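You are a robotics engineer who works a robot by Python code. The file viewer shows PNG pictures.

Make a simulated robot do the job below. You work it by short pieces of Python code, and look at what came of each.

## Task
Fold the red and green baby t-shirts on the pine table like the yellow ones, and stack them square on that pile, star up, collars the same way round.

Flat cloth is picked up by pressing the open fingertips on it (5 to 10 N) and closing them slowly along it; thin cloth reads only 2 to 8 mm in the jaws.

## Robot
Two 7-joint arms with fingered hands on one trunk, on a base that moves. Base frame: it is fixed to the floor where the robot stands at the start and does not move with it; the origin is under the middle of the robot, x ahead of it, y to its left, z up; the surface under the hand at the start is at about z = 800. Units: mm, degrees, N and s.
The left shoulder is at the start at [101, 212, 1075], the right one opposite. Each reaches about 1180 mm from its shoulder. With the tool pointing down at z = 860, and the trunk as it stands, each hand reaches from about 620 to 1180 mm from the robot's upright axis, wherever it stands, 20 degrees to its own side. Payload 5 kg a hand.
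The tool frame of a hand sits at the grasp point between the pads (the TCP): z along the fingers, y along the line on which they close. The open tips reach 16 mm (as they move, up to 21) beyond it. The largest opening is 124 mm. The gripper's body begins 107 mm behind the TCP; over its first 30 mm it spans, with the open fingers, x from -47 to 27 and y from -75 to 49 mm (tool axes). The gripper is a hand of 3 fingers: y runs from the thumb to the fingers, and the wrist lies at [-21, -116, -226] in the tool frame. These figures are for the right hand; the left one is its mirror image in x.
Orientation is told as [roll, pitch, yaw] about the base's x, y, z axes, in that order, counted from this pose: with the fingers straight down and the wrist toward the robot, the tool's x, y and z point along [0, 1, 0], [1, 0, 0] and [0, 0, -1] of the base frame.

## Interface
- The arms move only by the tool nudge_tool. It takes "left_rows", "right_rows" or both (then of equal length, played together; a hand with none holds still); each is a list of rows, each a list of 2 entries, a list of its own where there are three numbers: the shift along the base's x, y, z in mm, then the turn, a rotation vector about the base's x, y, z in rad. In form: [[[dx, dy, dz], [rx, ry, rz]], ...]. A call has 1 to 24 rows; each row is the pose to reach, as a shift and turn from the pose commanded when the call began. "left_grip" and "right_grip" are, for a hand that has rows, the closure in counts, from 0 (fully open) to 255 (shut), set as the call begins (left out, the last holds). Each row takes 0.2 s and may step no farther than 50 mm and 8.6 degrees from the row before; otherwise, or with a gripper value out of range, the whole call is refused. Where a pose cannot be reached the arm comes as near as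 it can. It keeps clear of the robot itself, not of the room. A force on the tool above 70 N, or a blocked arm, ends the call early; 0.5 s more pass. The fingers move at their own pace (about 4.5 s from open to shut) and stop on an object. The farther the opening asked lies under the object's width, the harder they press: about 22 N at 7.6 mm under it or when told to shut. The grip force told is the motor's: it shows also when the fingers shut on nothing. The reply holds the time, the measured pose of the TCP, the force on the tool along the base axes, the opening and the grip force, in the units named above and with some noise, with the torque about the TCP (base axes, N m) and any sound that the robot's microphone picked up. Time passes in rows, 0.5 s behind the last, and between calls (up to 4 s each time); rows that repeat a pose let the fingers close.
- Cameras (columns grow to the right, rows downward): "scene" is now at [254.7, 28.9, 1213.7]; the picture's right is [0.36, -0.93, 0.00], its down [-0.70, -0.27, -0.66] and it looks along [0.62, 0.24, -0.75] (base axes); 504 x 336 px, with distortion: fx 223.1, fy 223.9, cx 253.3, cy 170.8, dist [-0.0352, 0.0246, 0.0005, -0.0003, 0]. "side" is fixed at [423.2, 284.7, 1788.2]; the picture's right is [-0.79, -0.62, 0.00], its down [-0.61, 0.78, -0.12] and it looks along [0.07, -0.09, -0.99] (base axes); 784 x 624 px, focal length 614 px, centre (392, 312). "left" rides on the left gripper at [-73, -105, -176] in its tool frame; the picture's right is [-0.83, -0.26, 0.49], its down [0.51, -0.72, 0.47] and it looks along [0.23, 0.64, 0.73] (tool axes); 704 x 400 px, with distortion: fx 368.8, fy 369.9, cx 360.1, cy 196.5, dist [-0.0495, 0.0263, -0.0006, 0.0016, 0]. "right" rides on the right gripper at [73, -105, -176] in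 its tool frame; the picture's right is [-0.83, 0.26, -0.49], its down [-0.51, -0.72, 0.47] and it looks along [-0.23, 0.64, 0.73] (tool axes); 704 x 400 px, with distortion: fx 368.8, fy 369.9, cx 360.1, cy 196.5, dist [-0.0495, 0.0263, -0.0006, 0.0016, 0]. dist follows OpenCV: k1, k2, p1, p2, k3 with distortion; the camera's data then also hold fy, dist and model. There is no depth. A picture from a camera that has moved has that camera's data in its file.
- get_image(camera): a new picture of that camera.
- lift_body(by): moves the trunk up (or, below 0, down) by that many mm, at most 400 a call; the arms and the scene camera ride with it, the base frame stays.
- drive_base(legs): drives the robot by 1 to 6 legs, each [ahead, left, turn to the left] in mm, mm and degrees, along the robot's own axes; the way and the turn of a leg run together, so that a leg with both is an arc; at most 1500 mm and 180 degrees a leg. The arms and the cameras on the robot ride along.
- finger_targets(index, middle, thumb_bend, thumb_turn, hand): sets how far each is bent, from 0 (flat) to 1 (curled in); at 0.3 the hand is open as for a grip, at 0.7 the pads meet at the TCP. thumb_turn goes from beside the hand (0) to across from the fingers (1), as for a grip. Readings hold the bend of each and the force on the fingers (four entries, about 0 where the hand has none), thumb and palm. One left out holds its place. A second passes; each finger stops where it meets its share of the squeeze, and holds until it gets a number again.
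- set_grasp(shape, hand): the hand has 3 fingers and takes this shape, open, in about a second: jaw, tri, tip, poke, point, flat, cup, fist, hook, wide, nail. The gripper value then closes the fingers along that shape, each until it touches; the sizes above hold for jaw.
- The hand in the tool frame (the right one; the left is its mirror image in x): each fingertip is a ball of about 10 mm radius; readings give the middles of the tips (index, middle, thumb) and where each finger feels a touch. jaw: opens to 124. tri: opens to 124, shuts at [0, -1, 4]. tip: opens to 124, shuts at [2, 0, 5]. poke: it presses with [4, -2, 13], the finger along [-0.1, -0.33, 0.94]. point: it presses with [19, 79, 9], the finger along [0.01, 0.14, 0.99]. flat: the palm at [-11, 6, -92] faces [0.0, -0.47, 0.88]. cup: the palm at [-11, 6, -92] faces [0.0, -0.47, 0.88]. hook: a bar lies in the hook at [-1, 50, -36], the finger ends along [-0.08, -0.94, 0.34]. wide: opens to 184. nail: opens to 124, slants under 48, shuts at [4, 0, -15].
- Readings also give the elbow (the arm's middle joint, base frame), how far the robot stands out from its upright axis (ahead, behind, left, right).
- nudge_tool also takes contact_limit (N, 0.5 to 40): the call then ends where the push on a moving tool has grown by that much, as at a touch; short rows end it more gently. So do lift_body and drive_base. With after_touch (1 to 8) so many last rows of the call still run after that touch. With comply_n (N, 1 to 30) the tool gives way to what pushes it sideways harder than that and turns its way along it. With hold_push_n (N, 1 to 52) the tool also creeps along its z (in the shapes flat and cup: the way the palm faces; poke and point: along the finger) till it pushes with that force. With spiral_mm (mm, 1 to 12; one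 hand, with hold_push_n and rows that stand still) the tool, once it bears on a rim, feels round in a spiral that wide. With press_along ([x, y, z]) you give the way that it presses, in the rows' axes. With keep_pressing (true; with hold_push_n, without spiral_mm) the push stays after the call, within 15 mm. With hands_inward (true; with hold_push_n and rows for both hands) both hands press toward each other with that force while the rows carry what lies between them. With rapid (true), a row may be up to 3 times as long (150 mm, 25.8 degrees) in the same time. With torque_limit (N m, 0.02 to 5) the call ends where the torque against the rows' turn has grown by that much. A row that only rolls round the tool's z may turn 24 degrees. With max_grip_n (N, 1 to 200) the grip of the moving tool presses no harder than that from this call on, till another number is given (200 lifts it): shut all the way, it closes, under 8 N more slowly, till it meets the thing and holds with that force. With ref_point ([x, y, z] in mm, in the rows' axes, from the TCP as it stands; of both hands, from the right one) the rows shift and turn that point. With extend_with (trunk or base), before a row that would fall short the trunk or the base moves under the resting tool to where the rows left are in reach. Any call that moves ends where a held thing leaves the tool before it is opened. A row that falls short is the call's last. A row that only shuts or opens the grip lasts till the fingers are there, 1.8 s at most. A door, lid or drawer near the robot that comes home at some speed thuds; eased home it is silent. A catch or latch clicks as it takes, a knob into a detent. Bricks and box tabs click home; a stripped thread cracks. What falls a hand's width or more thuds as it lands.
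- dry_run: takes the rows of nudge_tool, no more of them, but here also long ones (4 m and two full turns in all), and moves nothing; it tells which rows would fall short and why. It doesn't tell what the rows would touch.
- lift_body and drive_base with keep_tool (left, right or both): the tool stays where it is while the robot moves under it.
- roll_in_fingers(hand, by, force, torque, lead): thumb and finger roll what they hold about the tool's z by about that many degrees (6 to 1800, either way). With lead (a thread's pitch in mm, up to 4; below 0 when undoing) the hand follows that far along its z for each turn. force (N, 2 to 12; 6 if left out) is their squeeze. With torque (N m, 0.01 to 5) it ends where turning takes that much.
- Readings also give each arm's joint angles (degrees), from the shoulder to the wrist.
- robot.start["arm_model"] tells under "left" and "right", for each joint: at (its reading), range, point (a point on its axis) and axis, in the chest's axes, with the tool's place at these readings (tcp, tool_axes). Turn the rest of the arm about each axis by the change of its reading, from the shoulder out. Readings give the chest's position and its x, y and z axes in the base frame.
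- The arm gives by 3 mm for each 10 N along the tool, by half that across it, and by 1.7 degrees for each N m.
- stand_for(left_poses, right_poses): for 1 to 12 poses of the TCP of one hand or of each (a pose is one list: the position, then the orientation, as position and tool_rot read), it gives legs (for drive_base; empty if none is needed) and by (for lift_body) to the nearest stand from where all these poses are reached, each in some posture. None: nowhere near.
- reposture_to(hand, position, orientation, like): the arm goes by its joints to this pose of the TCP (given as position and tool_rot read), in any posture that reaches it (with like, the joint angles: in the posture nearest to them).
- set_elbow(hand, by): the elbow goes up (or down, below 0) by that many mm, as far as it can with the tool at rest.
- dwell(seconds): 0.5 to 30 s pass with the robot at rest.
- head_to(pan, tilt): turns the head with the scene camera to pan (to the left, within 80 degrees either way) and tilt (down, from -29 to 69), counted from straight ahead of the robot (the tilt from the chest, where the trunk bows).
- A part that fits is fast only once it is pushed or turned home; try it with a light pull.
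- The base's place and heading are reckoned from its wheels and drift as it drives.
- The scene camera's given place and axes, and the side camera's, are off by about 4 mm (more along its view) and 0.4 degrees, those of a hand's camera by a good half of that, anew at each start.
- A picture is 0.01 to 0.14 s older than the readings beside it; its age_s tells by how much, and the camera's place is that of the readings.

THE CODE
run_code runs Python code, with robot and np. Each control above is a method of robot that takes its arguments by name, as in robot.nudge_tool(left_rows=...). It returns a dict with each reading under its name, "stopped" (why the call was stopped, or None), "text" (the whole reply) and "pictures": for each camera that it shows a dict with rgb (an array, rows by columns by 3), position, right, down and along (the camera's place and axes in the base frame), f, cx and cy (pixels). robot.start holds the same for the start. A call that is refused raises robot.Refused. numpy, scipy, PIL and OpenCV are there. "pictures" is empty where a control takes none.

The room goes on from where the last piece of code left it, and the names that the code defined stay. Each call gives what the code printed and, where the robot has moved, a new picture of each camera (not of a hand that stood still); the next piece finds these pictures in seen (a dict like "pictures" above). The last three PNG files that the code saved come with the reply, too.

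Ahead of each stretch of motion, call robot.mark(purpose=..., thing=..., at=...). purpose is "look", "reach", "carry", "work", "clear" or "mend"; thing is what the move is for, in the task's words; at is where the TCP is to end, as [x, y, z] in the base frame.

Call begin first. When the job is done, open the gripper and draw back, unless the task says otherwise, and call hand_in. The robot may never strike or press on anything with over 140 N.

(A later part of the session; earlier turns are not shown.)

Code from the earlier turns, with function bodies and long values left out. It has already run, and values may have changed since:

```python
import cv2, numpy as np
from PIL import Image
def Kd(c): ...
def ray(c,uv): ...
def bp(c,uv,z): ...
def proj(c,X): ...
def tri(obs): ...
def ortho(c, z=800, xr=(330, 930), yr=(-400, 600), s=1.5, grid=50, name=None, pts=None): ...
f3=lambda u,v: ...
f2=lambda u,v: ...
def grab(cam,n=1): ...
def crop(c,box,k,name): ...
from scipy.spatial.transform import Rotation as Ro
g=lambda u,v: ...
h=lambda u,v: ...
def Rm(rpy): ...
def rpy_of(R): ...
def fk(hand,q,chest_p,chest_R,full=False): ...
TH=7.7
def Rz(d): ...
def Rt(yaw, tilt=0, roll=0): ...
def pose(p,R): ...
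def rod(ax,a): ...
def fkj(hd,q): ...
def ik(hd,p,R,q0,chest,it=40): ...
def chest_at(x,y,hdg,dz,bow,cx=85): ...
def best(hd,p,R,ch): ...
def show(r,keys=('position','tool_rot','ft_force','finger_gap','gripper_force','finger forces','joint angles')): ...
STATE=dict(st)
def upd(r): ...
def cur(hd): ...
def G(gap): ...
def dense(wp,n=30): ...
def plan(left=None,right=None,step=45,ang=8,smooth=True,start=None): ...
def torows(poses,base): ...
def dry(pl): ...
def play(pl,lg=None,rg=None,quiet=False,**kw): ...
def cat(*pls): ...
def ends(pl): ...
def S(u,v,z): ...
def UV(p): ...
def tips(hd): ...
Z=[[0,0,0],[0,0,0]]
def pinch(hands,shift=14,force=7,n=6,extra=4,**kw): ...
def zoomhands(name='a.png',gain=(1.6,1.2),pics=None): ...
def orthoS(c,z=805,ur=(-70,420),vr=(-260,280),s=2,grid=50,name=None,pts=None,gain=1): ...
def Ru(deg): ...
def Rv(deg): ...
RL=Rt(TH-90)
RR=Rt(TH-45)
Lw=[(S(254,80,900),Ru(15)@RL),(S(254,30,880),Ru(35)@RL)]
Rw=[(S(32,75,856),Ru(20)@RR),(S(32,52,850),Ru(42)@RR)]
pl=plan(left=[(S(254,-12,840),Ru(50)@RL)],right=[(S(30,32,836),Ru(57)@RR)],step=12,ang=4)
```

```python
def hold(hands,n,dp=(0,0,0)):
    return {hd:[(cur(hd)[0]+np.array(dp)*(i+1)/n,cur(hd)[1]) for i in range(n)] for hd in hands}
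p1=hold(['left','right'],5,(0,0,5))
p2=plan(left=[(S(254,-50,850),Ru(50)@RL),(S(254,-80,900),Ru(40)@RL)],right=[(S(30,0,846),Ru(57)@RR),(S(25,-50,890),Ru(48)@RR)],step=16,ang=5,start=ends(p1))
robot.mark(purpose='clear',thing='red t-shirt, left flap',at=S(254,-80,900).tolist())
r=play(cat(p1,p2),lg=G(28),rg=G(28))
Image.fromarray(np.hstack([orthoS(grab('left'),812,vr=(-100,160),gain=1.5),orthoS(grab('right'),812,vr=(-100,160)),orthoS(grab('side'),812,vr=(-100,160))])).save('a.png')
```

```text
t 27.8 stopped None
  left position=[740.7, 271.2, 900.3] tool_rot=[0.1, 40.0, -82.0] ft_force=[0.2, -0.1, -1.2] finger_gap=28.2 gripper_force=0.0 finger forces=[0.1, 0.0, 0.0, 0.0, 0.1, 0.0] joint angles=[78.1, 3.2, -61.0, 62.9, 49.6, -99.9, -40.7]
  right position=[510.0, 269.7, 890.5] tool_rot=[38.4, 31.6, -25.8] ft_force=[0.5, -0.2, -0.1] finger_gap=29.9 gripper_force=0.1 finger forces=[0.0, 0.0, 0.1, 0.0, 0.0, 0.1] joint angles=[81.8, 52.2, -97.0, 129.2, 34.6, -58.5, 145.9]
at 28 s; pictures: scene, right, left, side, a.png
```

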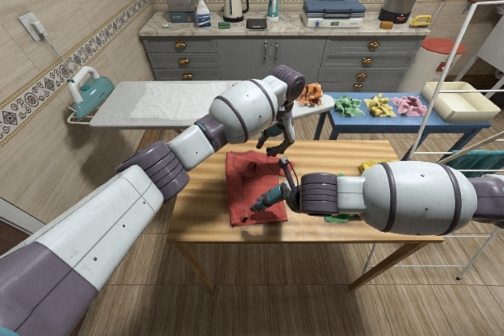

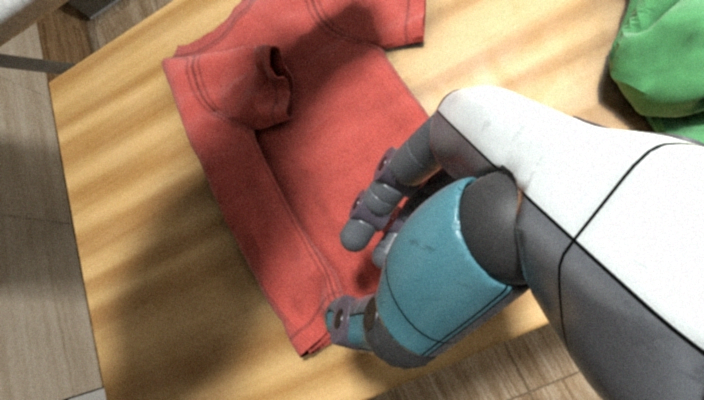

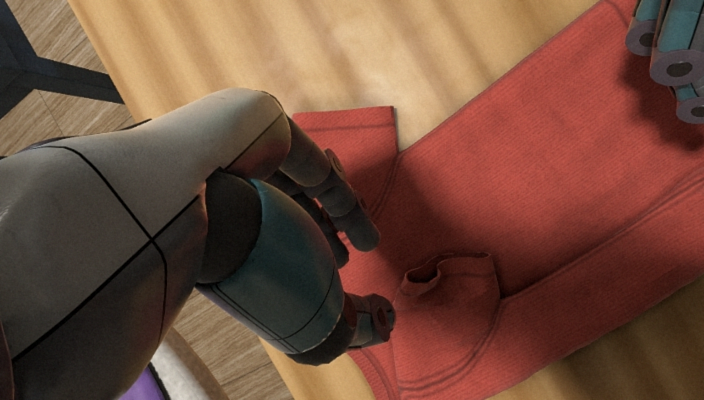

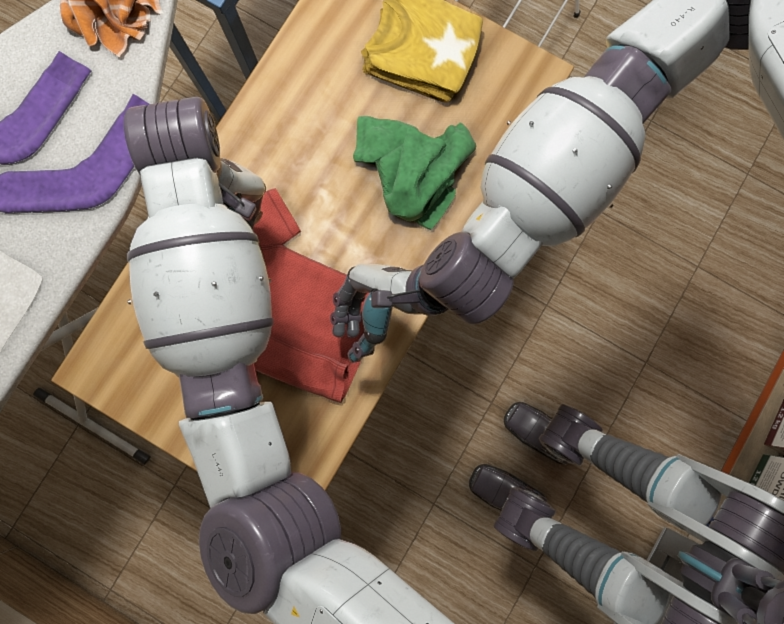

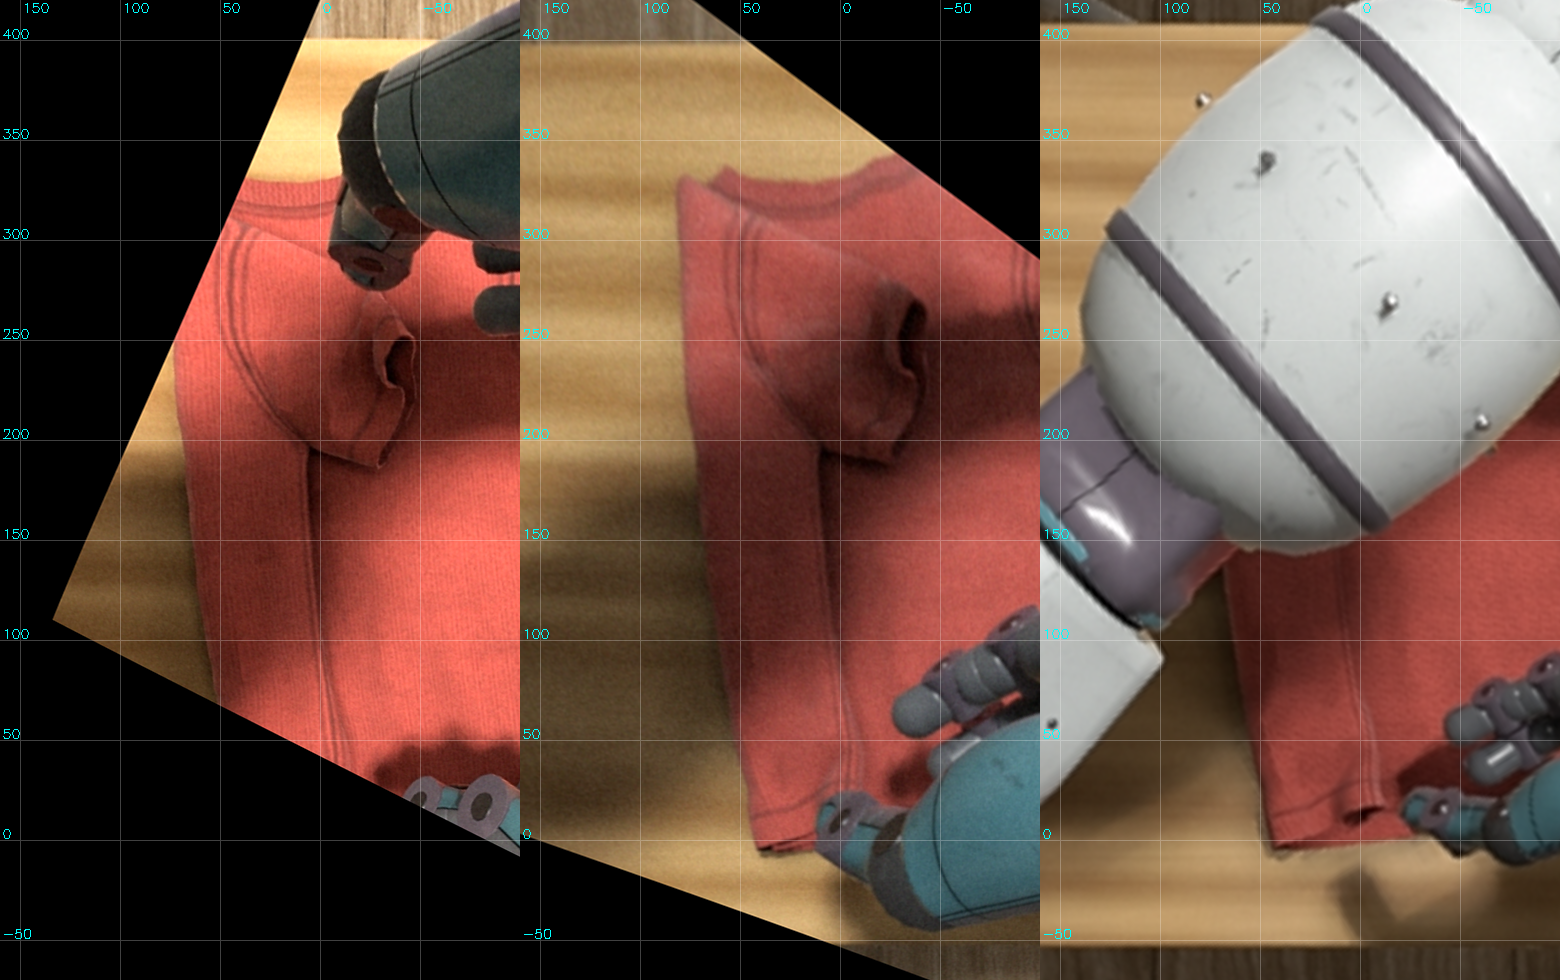

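```python
pl=plan(left=[(S(220,60,950),Rt(TH-55,15)),(S(60,150,950),Rt(TH-5))],right=[(S(60,-190,930),Rt(TH+10)),(S(240,-215,900),Rt(TH+80))],step=42,ang=8)
dry(pl)
robot.mark(purpose='reach',thing='red t-shirt, right sleeve and hem corner',at=S(250,-175,820).tolist())
r=play(pl,lg=G(33),rg=G(35))
orthoS(grab('side',2),name='b.png',s=2.4)
```

```text
dry: every row is in reach
left fingertips at the last pose, as now bent (base frame): [[543.0, 464.0, 945.0], [542.0, 488.0, 945.0], [494.0, 470.0, 946.0]]
right fingertips at the last pose, as now bent (base frame): [[737.0, 159.0, 895.0], [762.0, 158.0, 895.0], [744.0, 109.0, 897.0]]
t 31.8 stopped None
  left position=[519.0, 471.9, 949.9] tool_rot=[-0.2, -0.1, 2.7] ft_force=[0.0, 0.1, 0.0] finger_gap=32.1 gripper_force=0.1 finger forces=[0.1, 0.1, 0.1, 0.0, 0.0, 0.0] joint angles=[38.0, 43.7, -31.6, 132.8, 26.7, -90.0, 44.6]
  right position=[745.4, 134.6, 900.1] tool_rot=[-0.2, 0.1, 87.7] ft_force=[0.2, 0.0, 0.0] finger_gap=35.0 gripper_force=0.0 finger forces=[0.0, 0.1, 0.1, 0.1, 0.0, 0.0] joint angles=[100.9, 46.3, -105.1, 83.3, 121.6, -45.9, -60.9]
at 32 s; pictures: scene, right, left, side, b.png
```

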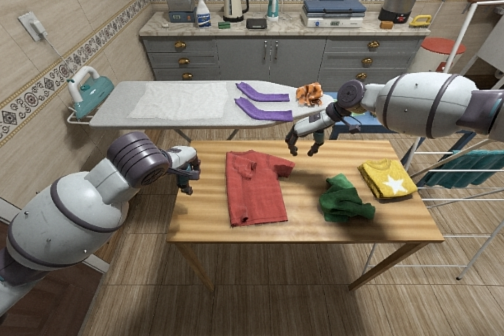

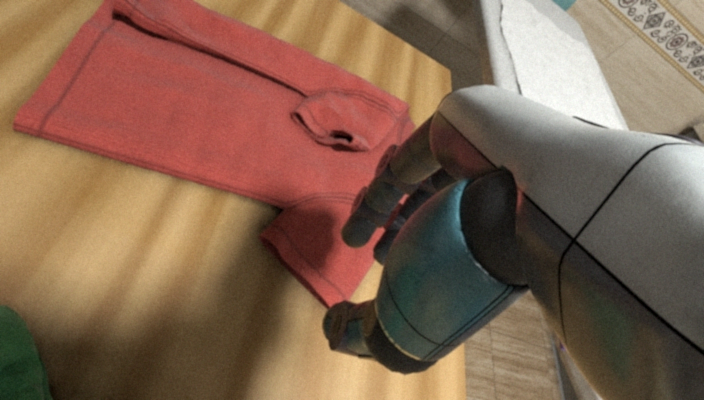

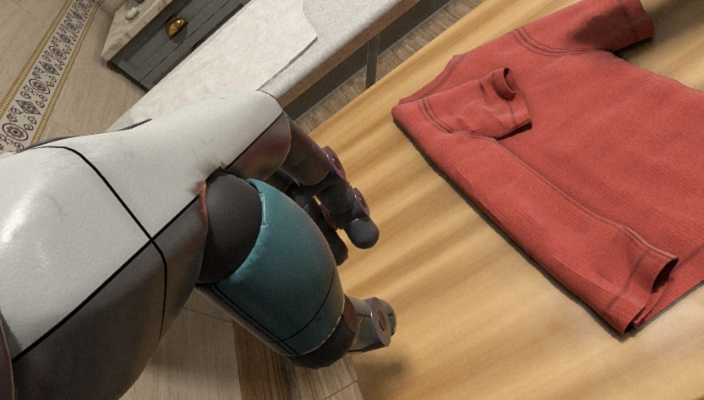

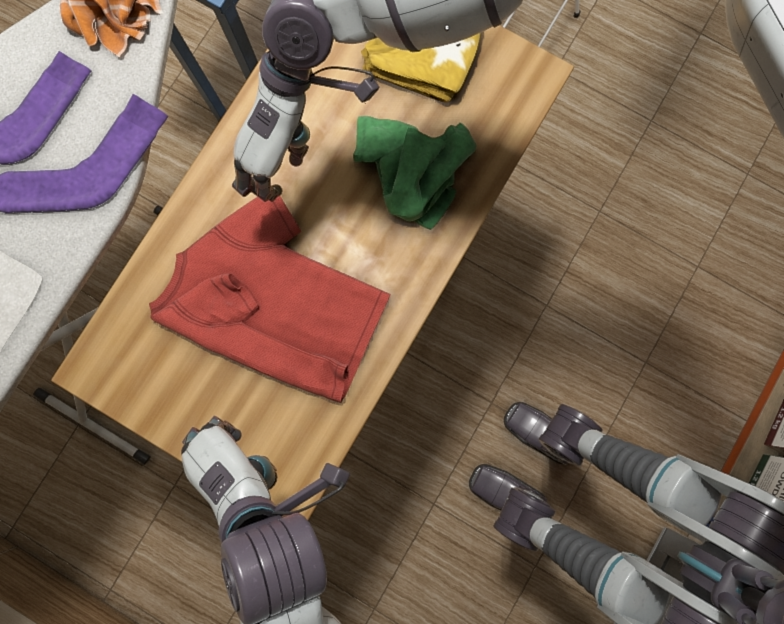

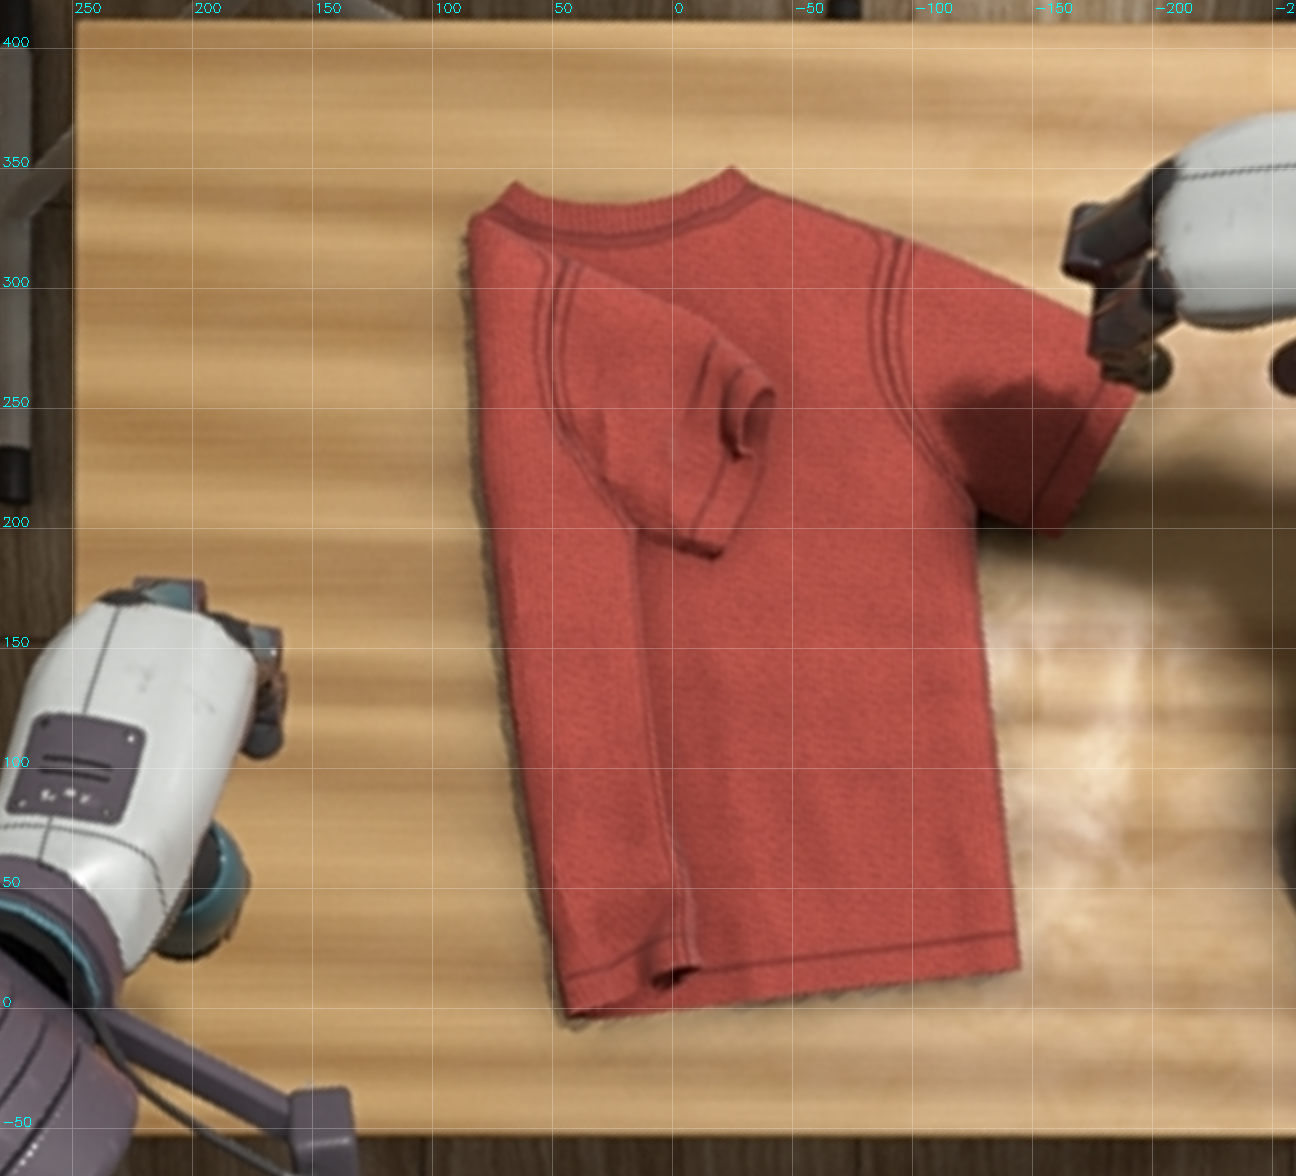

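```python
o=S(3.6-2,-11.7-2,806); TH=13.0
print('right cam',UV(bp(seen['right'],[(16,128),(262,236),(282,209),(329,306)],805)).round(0).tolist())
pl=plan(left=[(S(35,0,925),Rt(TH+25)),(S(28,-100,885),Rt(TH+43)),(S(25,-108,842),Rt(TH+45))],right=[(S(248,-195,885),Rt(TH+86)),(S(254,-180,865),Rt(TH+90)),(S(255,-175,842),Rt(TH+90))],step=36,ang=7)
dry(pl)
r=play(pl)
def landing(name='a.png',z=805,hands=('left','right')):
    ims=[]
    for hd in hands:
        c=grab(hd); im=cv2.resize(c['rgb'],None,fx=2,fy=2,interpolation=cv2.INTER_CUBIC)
        im=np.clip(im*(1.5 if hd=='left' else 1.15),0,255).astype(np.uint8)
        for t in tips(hd):
            for zz,col in ((t[2],(0,255,0)),(z,(0,0,255))):
                u=proj(c,[t[0],t[1],zz])*2+.5; cv2.circle(im,(int(u[0]),int(u[1])),4,col,-1)
        ims.append(im[250:800,350:1100]); print(hd,UV(tips(hd)).round(0).tolist(),tips(hd)[:,2].round(0))
    Image.fromarray(np.hstack(ims)).save(name)
landing()
```

```text
right cam [[0.0, -139.0], [178.0, -168.0], [191.0, -139.0], [242.0, -213.0]]
dry: every row is in reach
left fingertips at the last pose, as now bent (base frame): [[552.0, 219.0, 837.0], [532.0, 232.0, 837.0], [517.0, 179.0, 838.0]]
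right fingertips at the last pose, as now bent (base frame): [[755.0, 213.0, 837.0], [780.0, 218.0, 837.0], [776.0, 161.0, 839.0]]
t 36.1 stopped None
  left position=[530.9, 201.9, 842.6] tool_rot=[0.0, 0.3, 58.0] ft_force=[-0.3, 0.2, -0.1] finger_gap=32.1 gripper_force=0.0 finger forces=[0.0, 0.0, 0.0, 0.0, 0.0, 0.0] joint angles=[86.9, 10.5, -102.6, 105.4, 46.9, -112.0, 147.3]
  right position=[770.4, 188.2, 842.0] tool_rot=[0.0, -0.1, 102.7] ft_force=[0.4, -0.1, -0.1] finger_gap=35.0 gripper_force=0.0 finger forces=[0.0, 0.0, 0.0, 0.0, 0.0, 0.0] joint angles=[93.9, 34.4, -100.5, 66.6, 126.2, -56.2, -80.1]
left [[50.0, -97.0], [32.0, -79.0], [6.0, -127.0]] [838. 838. 838.]
right [[246.0, -149.0], [271.0, -149.0], [255.0, -204.0]] [837. 837. 839.]
at 36 s; pictures: scene, right, left, side, a.png
```

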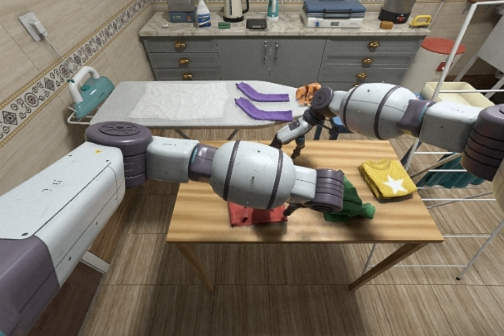

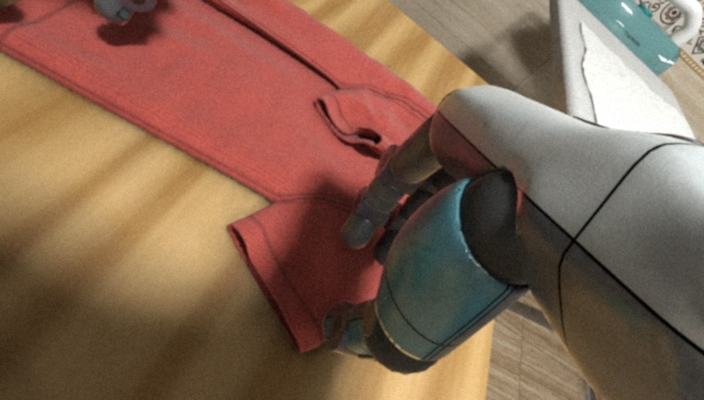

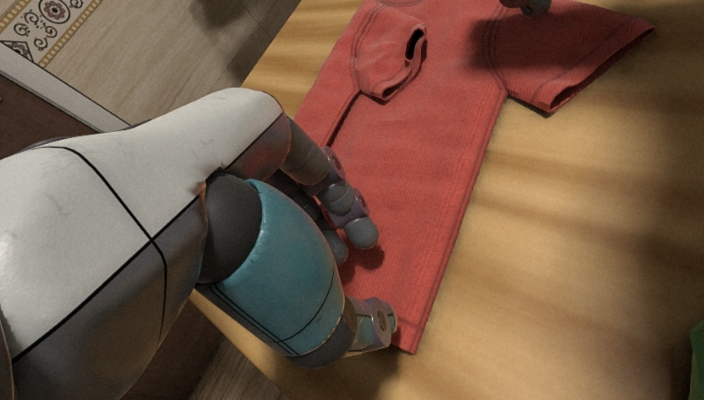

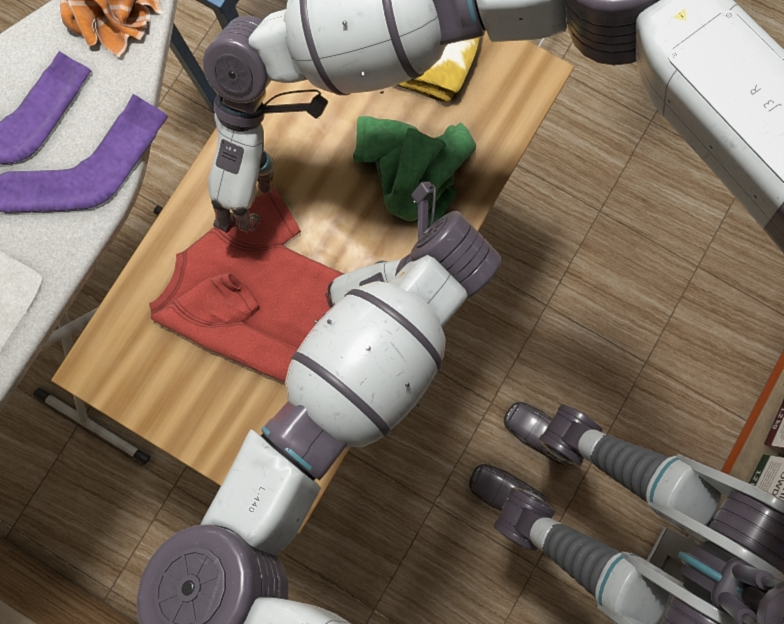

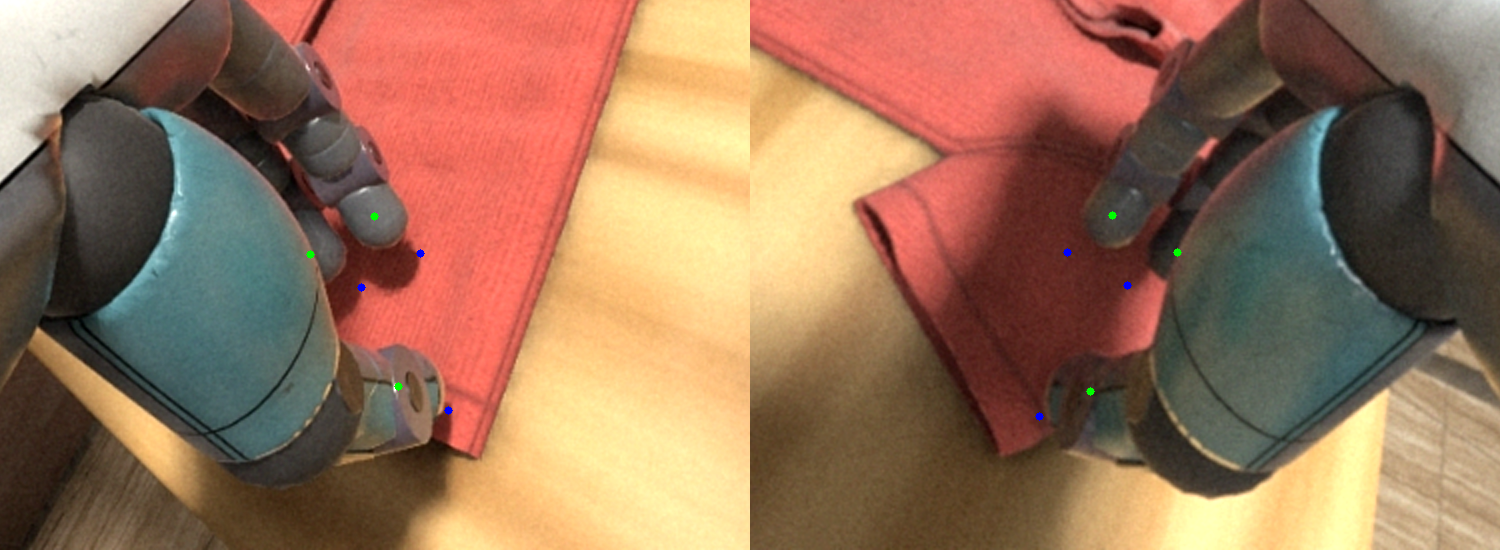

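```python
cl=UV(bp(seen['left'],(414,353),805)); cr_=UV(bp(seen['right'],(301,352),805)); print(cl,cr_)
pL=cl+np.array([5,5])+27.5*np.array([.707,.707]); pR=cr_+np.array([1,8])+np.array([0,29])
print(pL,pR)
r=play(plan(left=[(S(*pL,821),Rt(TH+45))],right=[(S(*pR,821),Rt(TH+90,-1.5))],step=12),quiet=True)
r=upd(robot.nudge_tool(left_rows=[Z]*4,right_rows=[Z]*4,hold_push_n=7)); show(r)
robot.mark(purpose='work',thing='red t-shirt, pinch right side',at=S(250,-160,814).tolist())
r=pinch(['left','right'],shift={'left':21,'right':23},n=7,extra=2)
for hd in ('left','right'): print(STATE[hd+'_fingertips'],UV(cur(hd)[0]).round(0))
zoomhands(); orthoS(grab('side'),name='b.png')
```

```text
[  -2.20372925 -141.62324849] [ 248.20631763 -218.70339013]
[  22.23877075 -117.18074849] [ 249.20631763 -181.70339013]
t 38.0 stopped None
  left position=[530.8, 193.1, 814.3] tool_rot=[-0.1, -0.5, 57.9] ft_force=[0.8, 0.3, 7.6] finger_gap=32.5 gripper_force=0.0 finger forces=[0.0, 0.0, 0.0, 0.1, 0.0, 0.1] joint angles=[84.8, 8.8, -104.0, 102.2, 44.6, -110.9, 147.2]
  right position=[766.2, 181.0, 816.6] tool_rot=[-0.2, -1.1, 103.3] ft_force=[0.4, -0.7, 6.8] finger_gap=35.4 gripper_force=0.0 finger forces=[0.0, 0.0, 0.0, 0.0, 0.1, 0.1] joint angles=[90.8, 34.3, -98.8, 64.6, 126.5, -56.4, -83.4]
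t 40.4 stopped None
  left position=[541.5, 211.0, 813.7] tool_rot=[0.0, -0.2, 57.9] ft_force=[0.2, -0.8, 3.0] finger_gap=0.0 gripper_force=21.4 finger forces=[0.1, 0.0, 0.0, 0.1, 0.0, 0.0] joint angles=[85.2, 10.9, -103.7, 102.6, 44.1, -109.7, 145.7]
  right position=[761.6, 204.3, 816.8] tool_rot=[-0.2, -1.2, 103.2] ft_force=[0.7, -0.6, 6.2] finger_gap=0.0 gripper_force=21.8 finger forces=[0.0, 0.0, 0.0, 0.1, 0.0, 0.1] joint angles=[90.8, 33.1, -98.5, 65.6, 125.3, -55.3, -81.2]
[[-10.6, 1.7, 4.1], [15.7, 0.9, 4.0], [2.8, -3.9, 2.8]] [  37. -102.]
[[9.2, 7.3, 4.9], [-16.0, 2.2, 4.7], [-0.3, -11.9, 3.7]] [ 250. -158.]
at 41 s; pictures: scene, right, left, side, a.png, b.png
```

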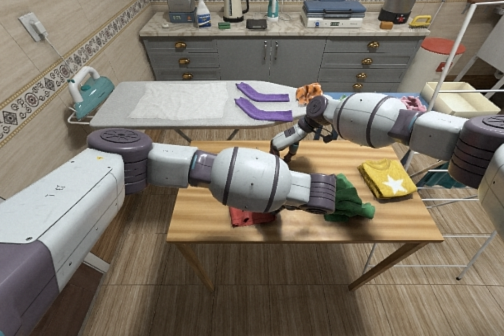

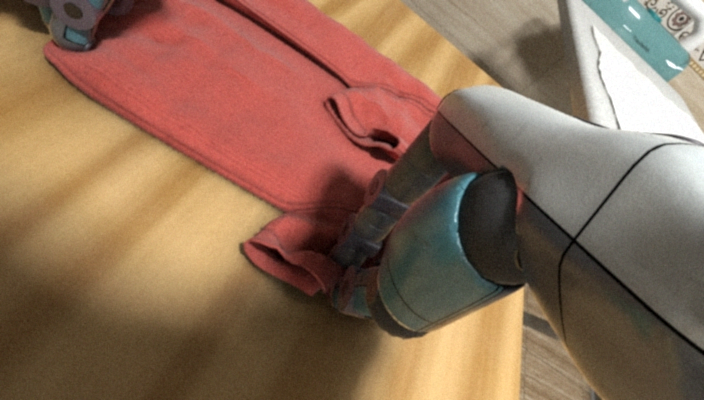

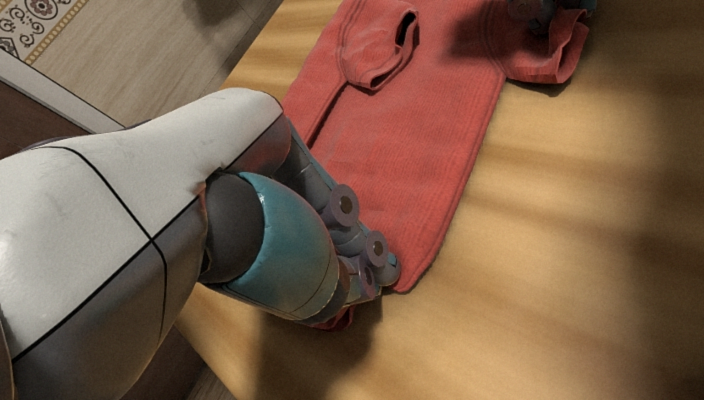

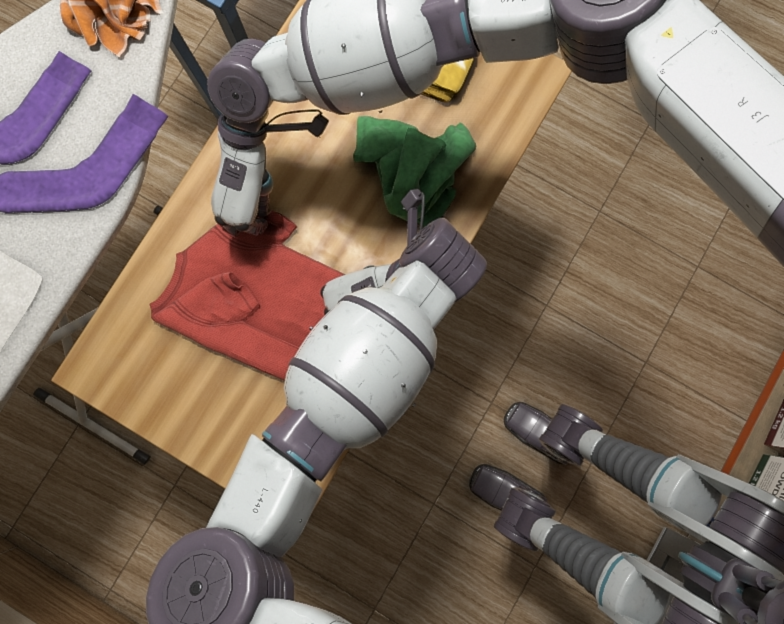

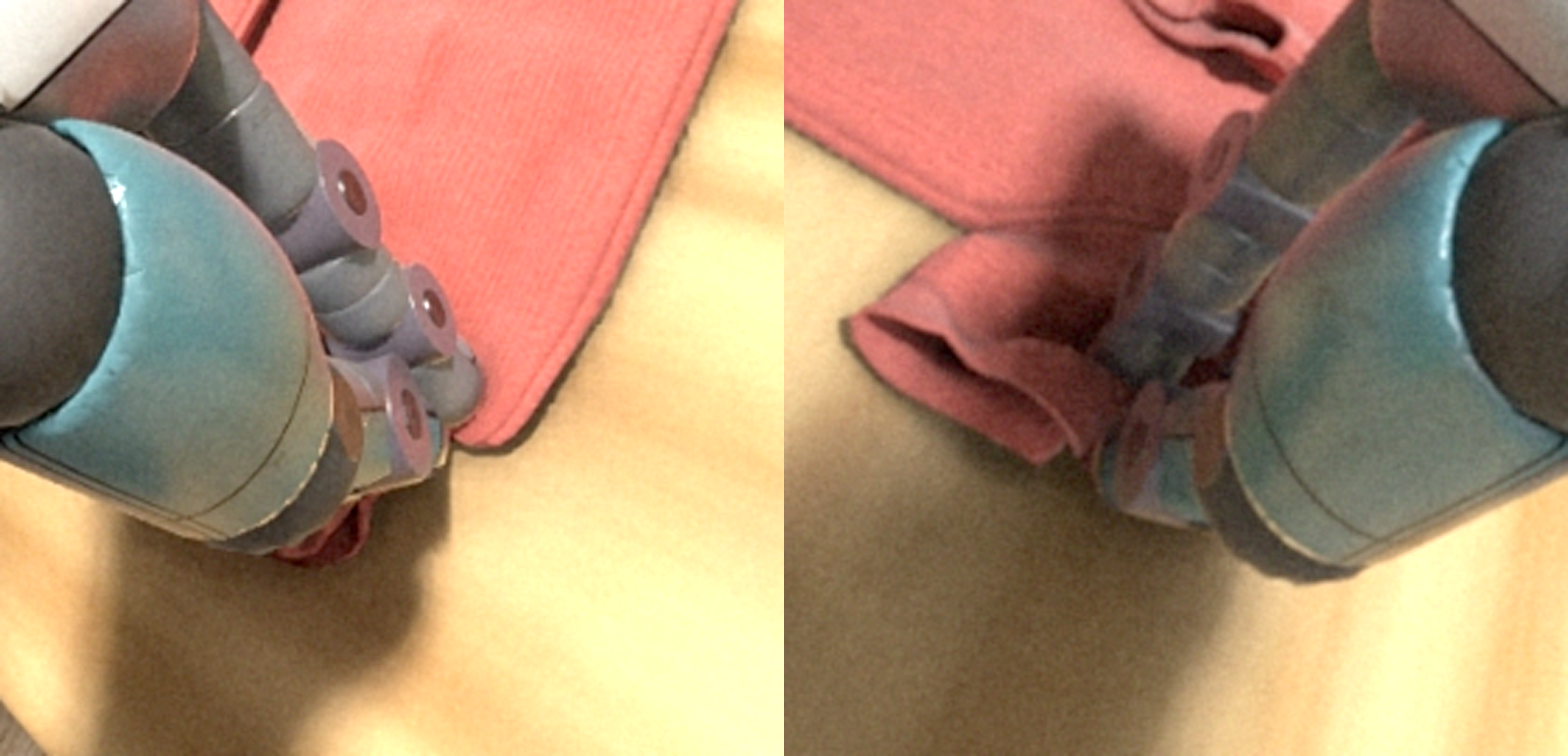

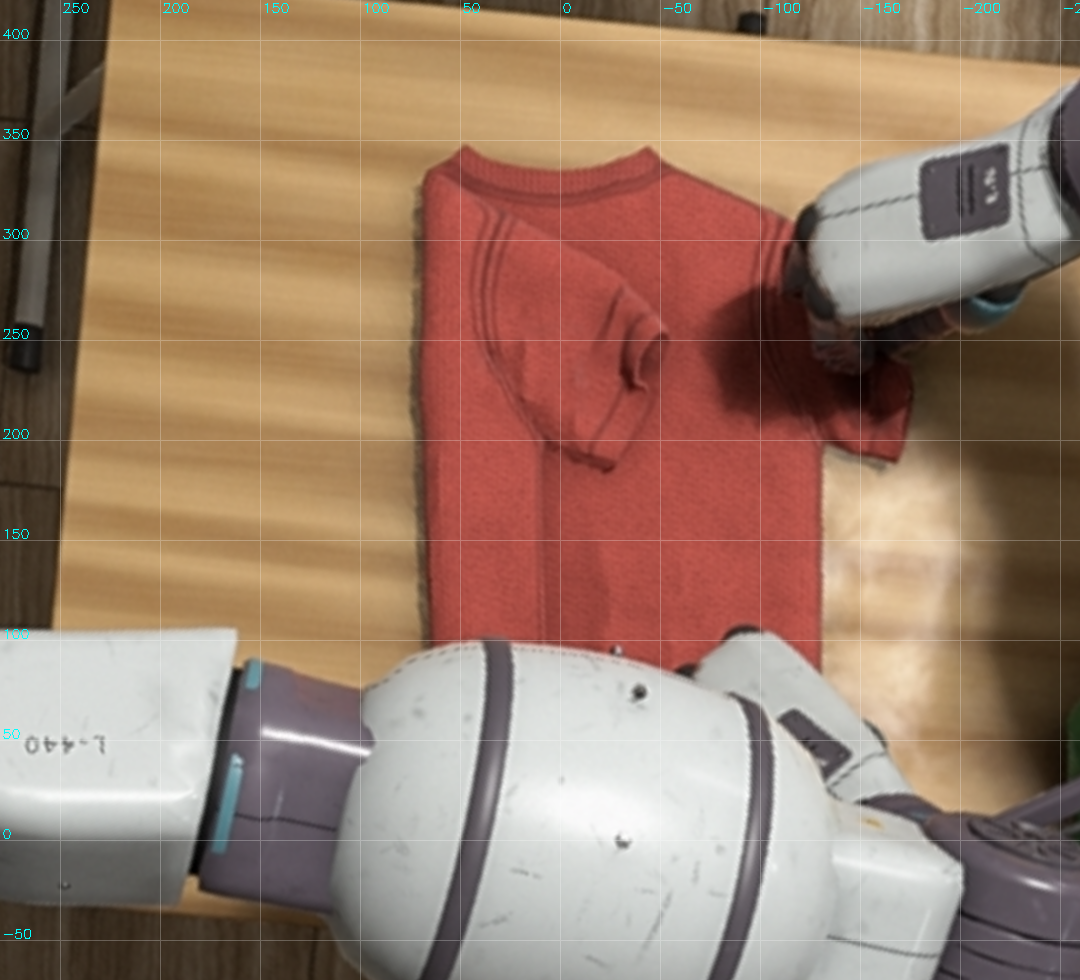

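```python
RL=Rt(TH+45);RR=Rt(TH+90)
Rw=[(S(250,-150,846),RR),(S(250,-115,886),Ru(-5)@RR),(S(250,-70,903),Ru(-15)@RR)]
Lw=[(S(36,-99,830),RL),(S(34,-86,851),Ru(-8)@RL),(S(31,-66,861),Ru(-22)@RL)]
Rw2=[(S(250,-22,885),Ru(-35)@RR),(S(250,13,848),Ru(-50)@RR)]
Lw2=[(S(29,-43,855),Ru(-42)@RL),(S(27,-27,840),Ru(-55)@RL)]
dry(plan(left=Lw+Lw2,right=Rw+Rw2,step=16,ang=5))
robot.mark(purpose='work',thing='red t-shirt, fold right side in',at=S(250,13,848).tolist())
r=play(plan(left=Lw,right=Rw,step=16,ang=5))
```

```text
dry: every row is in reach
left fingertips at the last pose, as now bent (base frame): [[524.0, 274.0, 846.0], [505.0, 283.0, 826.0], [512.0, 277.0, 838.0]]
right fingertips at the last pose, as now bent (base frame): [[712.0, 368.0, 837.0], [737.0, 371.0, 840.0], [724.0, 361.0, 850.0]]
t 43.5 stopped None
  left position=[527.6, 244.6, 860.3] tool_rot=[-15.8, 15.5, 55.8] ft_force=[0.1, 0.5, 0.4] finger_gap=0.0 gripper_force=2.7 finger forces=[0.0, 0.1, 0.0, 0.0, 0.1, 0.0] joint angles=[84.1, 27.6, -97.3, 119.4, 39.3, -94.8, 149.7]
  right position=[740.6, 290.0, 900.4] tool_rot=[0.2, 14.9, 103.0] ft_force=[0.1, -0.5, 0.1] finger_gap=0.0 gripper_force=21.8 finger forces=[0.1, 0.0, 0.0, 0.0, 0.1, 0.0] joint angles=[105.0, 24.7, -109.4, 74.6, 112.7, -55.6, -54.5]
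at 44 s; pictures: scene, right, left, side
```

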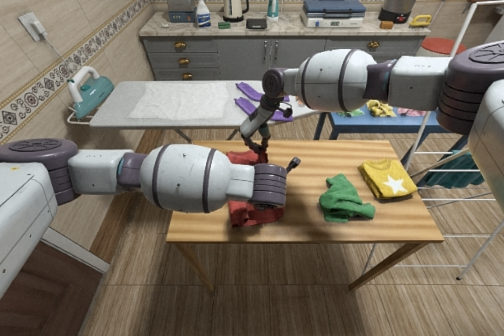

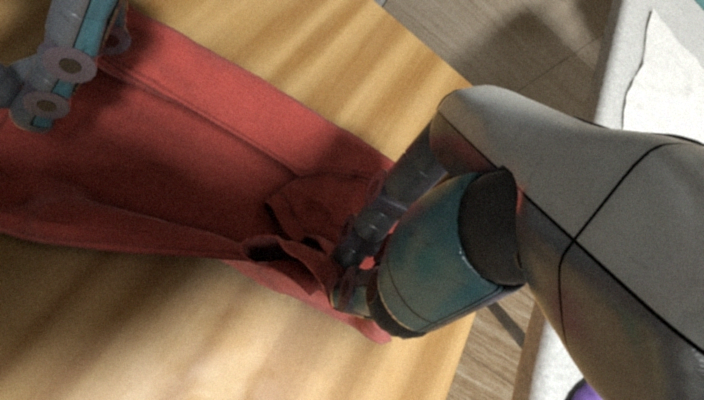

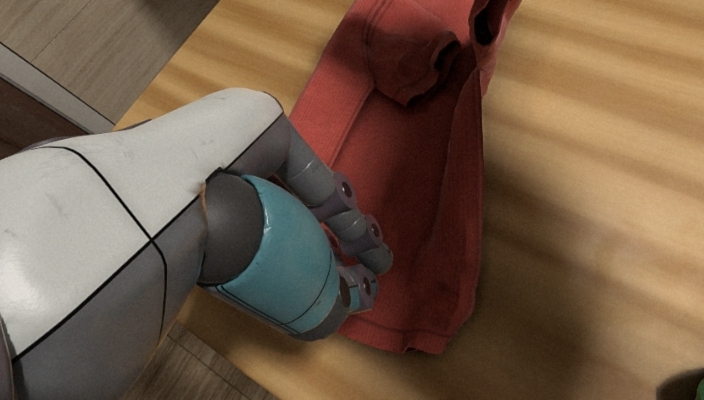

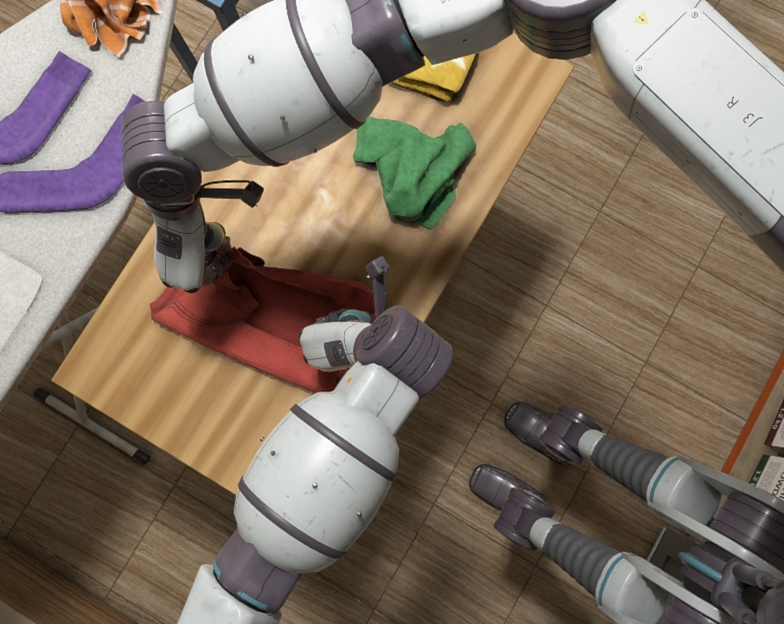

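```python
print(STATE['left_fingertips'])
Image.fromarray(np.hstack([orthoS(grab('left',3),806,ur=(-50,370),vr=(-170,100),gain=2.0),orthoS(grab('right'),806,ur=(-50,370),vr=(-170,100),gain=1.3),orthoS(grab('side'),806,ur=(-50,370),vr=(-170,100),gain=1.3)])).save('a.png')
zoomhands('b.png',gain=(2.2,1.5))
```

```text
[[-11.1, 6.9, 5.7], [16.8, 6.6, 4.9], [3.0, -6.2, 0.9]]
at 44 s; pictures: a.png, b.png
```

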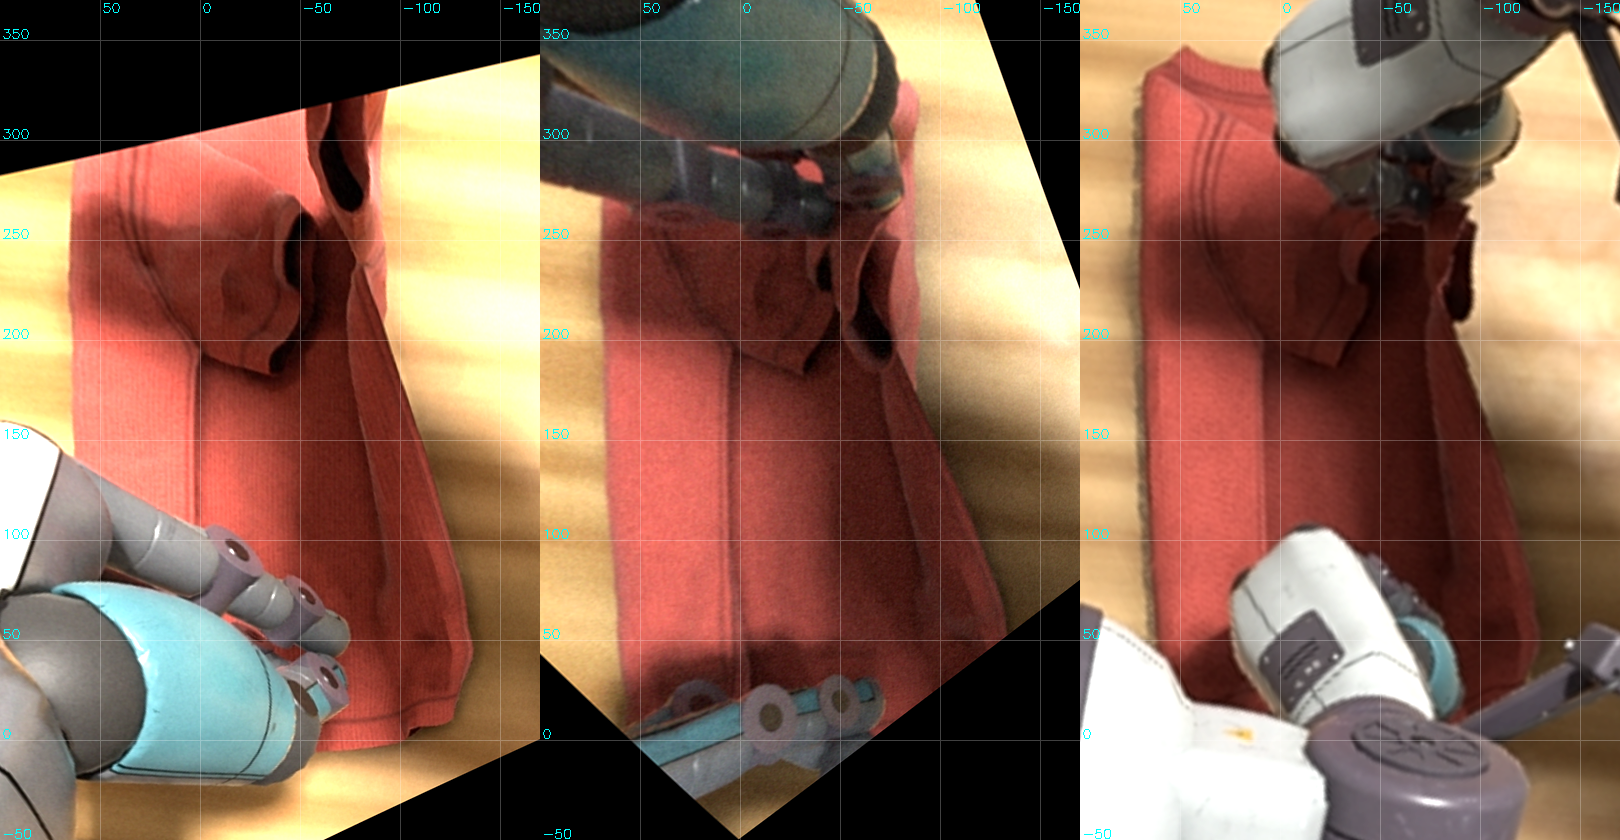

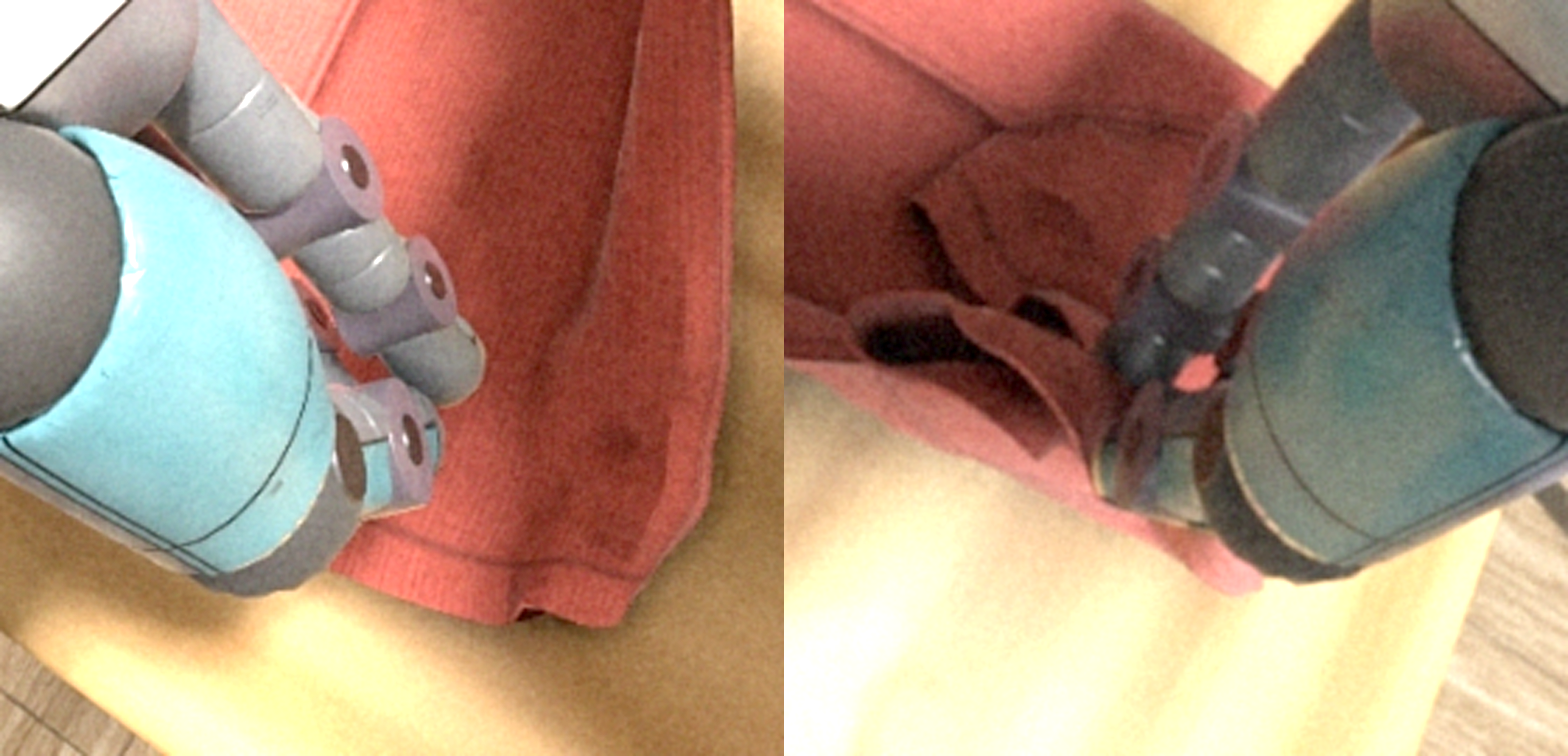

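```python
def cop(hd,ref):
    F=np.array(STATE[hd+'_ft_force'])-np.array(ref[hd+'_ft_force']); M=np.array(STATE[hd+'_moment'])-np.array(ref[hd+'_moment'])
    p,R=cur(hd); r_=np.cross(F,M)/max(F@F,1e-6)*1000
    return F.round(1),(R.T@r_).round(0)
yw=40; d=np.array([np.cos(np.radians(yw)),np.sin(np.radians(yw))])
pL=np.array([16,-119])+30*d
robot.mark(purpose='mend',thing='red t-shirt, right hem corner',at=S(*pL,815).tolist())
pl=plan(left=[(S(*pL,848),Rt(TH+yw)),(S(*pL,822),Rt(TH+yw))],step=10,ang=4); dry(pl)
r=play(pl,lg=G(37)); ref=dict(STATE)
landing(hands=('left',))
r=upd(robot.nudge_tool(left_rows=[Z]*4,hold_push_n=9)); show(r); print(cop('left',ref),STATE['left_fingertips'])
```

```text
dry: every row is in reach
left fingertips at the last pose, as now bent (base frame): [[555.0, 212.0, 815.0], [533.0, 230.0, 816.0], [536.0, 211.0, 820.0]]
t 46.1 stopped None
  left position=[543.7, 213.9, 821.5] tool_rot=[-0.2, -0.1, 53.1] ft_force=[-0.2, 0.1, 0.2] finger_gap=37.6 gripper_force=0.0 finger forces=[0.1, 0.1, 0.0, 0.1, 0.0, 0.0] joint angles=[86.5, 12.2, -104.4, 104.9, 42.7, -107.8, 142.2]
  right position=[741.0, 289.4, 899.6] tool_rot=[0.2, 14.7, 103.0] ft_force=[-0.1, 0.1, 0.1] finger_gap=0.0 gripper_force=22.4 finger forces=[0.1, 0.0, 0.1, 0.0, 0.0, 0.0] joint angles=[104.7, 24.6, -109.4, 74.4, 112.8, -55.5, -54.7]
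left [[67.0, -88.0], [53.0, -70.0], [16.0, -118.0]] [817. 816. 817.]
t 47.5 stopped None
  left position=[542.8, 213.0, 814.4] tool_rot=[-0.3, 0.1, 53.0] ft_force=[-0.6, 1.1, 11.9] finger_gap=37.7 gripper_force=0.1 finger forces=[0.0, 0.0, 0.0, 0.0, 0.0, 0.0] joint angles=[85.8, 12.1, -104.6, 104.3, 42.0, -107.3, 142.0]
  right position=[740.3, 289.6, 899.0] tool_rot=[0.2, 14.7, 103.0] ft_force=[0.0, -0.1, -0.1] finger_gap=0.0 gripper_force=22.0 finger forces=[0.0, 0.0, 0.0, 0.0, 0.0, 0.0] joint angles=[104.6, 24.6, -109.4, 74.3, 112.8, -55.5, -54.8]
(array([-0.4,  1. , 11.7]), array([  4., -10.,  -0.])) [[-8.0, 28.1, 5.0], [15.0, 27.8, 4.0], [2.2, -28.8, 2.9]]
at 48 s; pictures: scene, left, side, a.png
```

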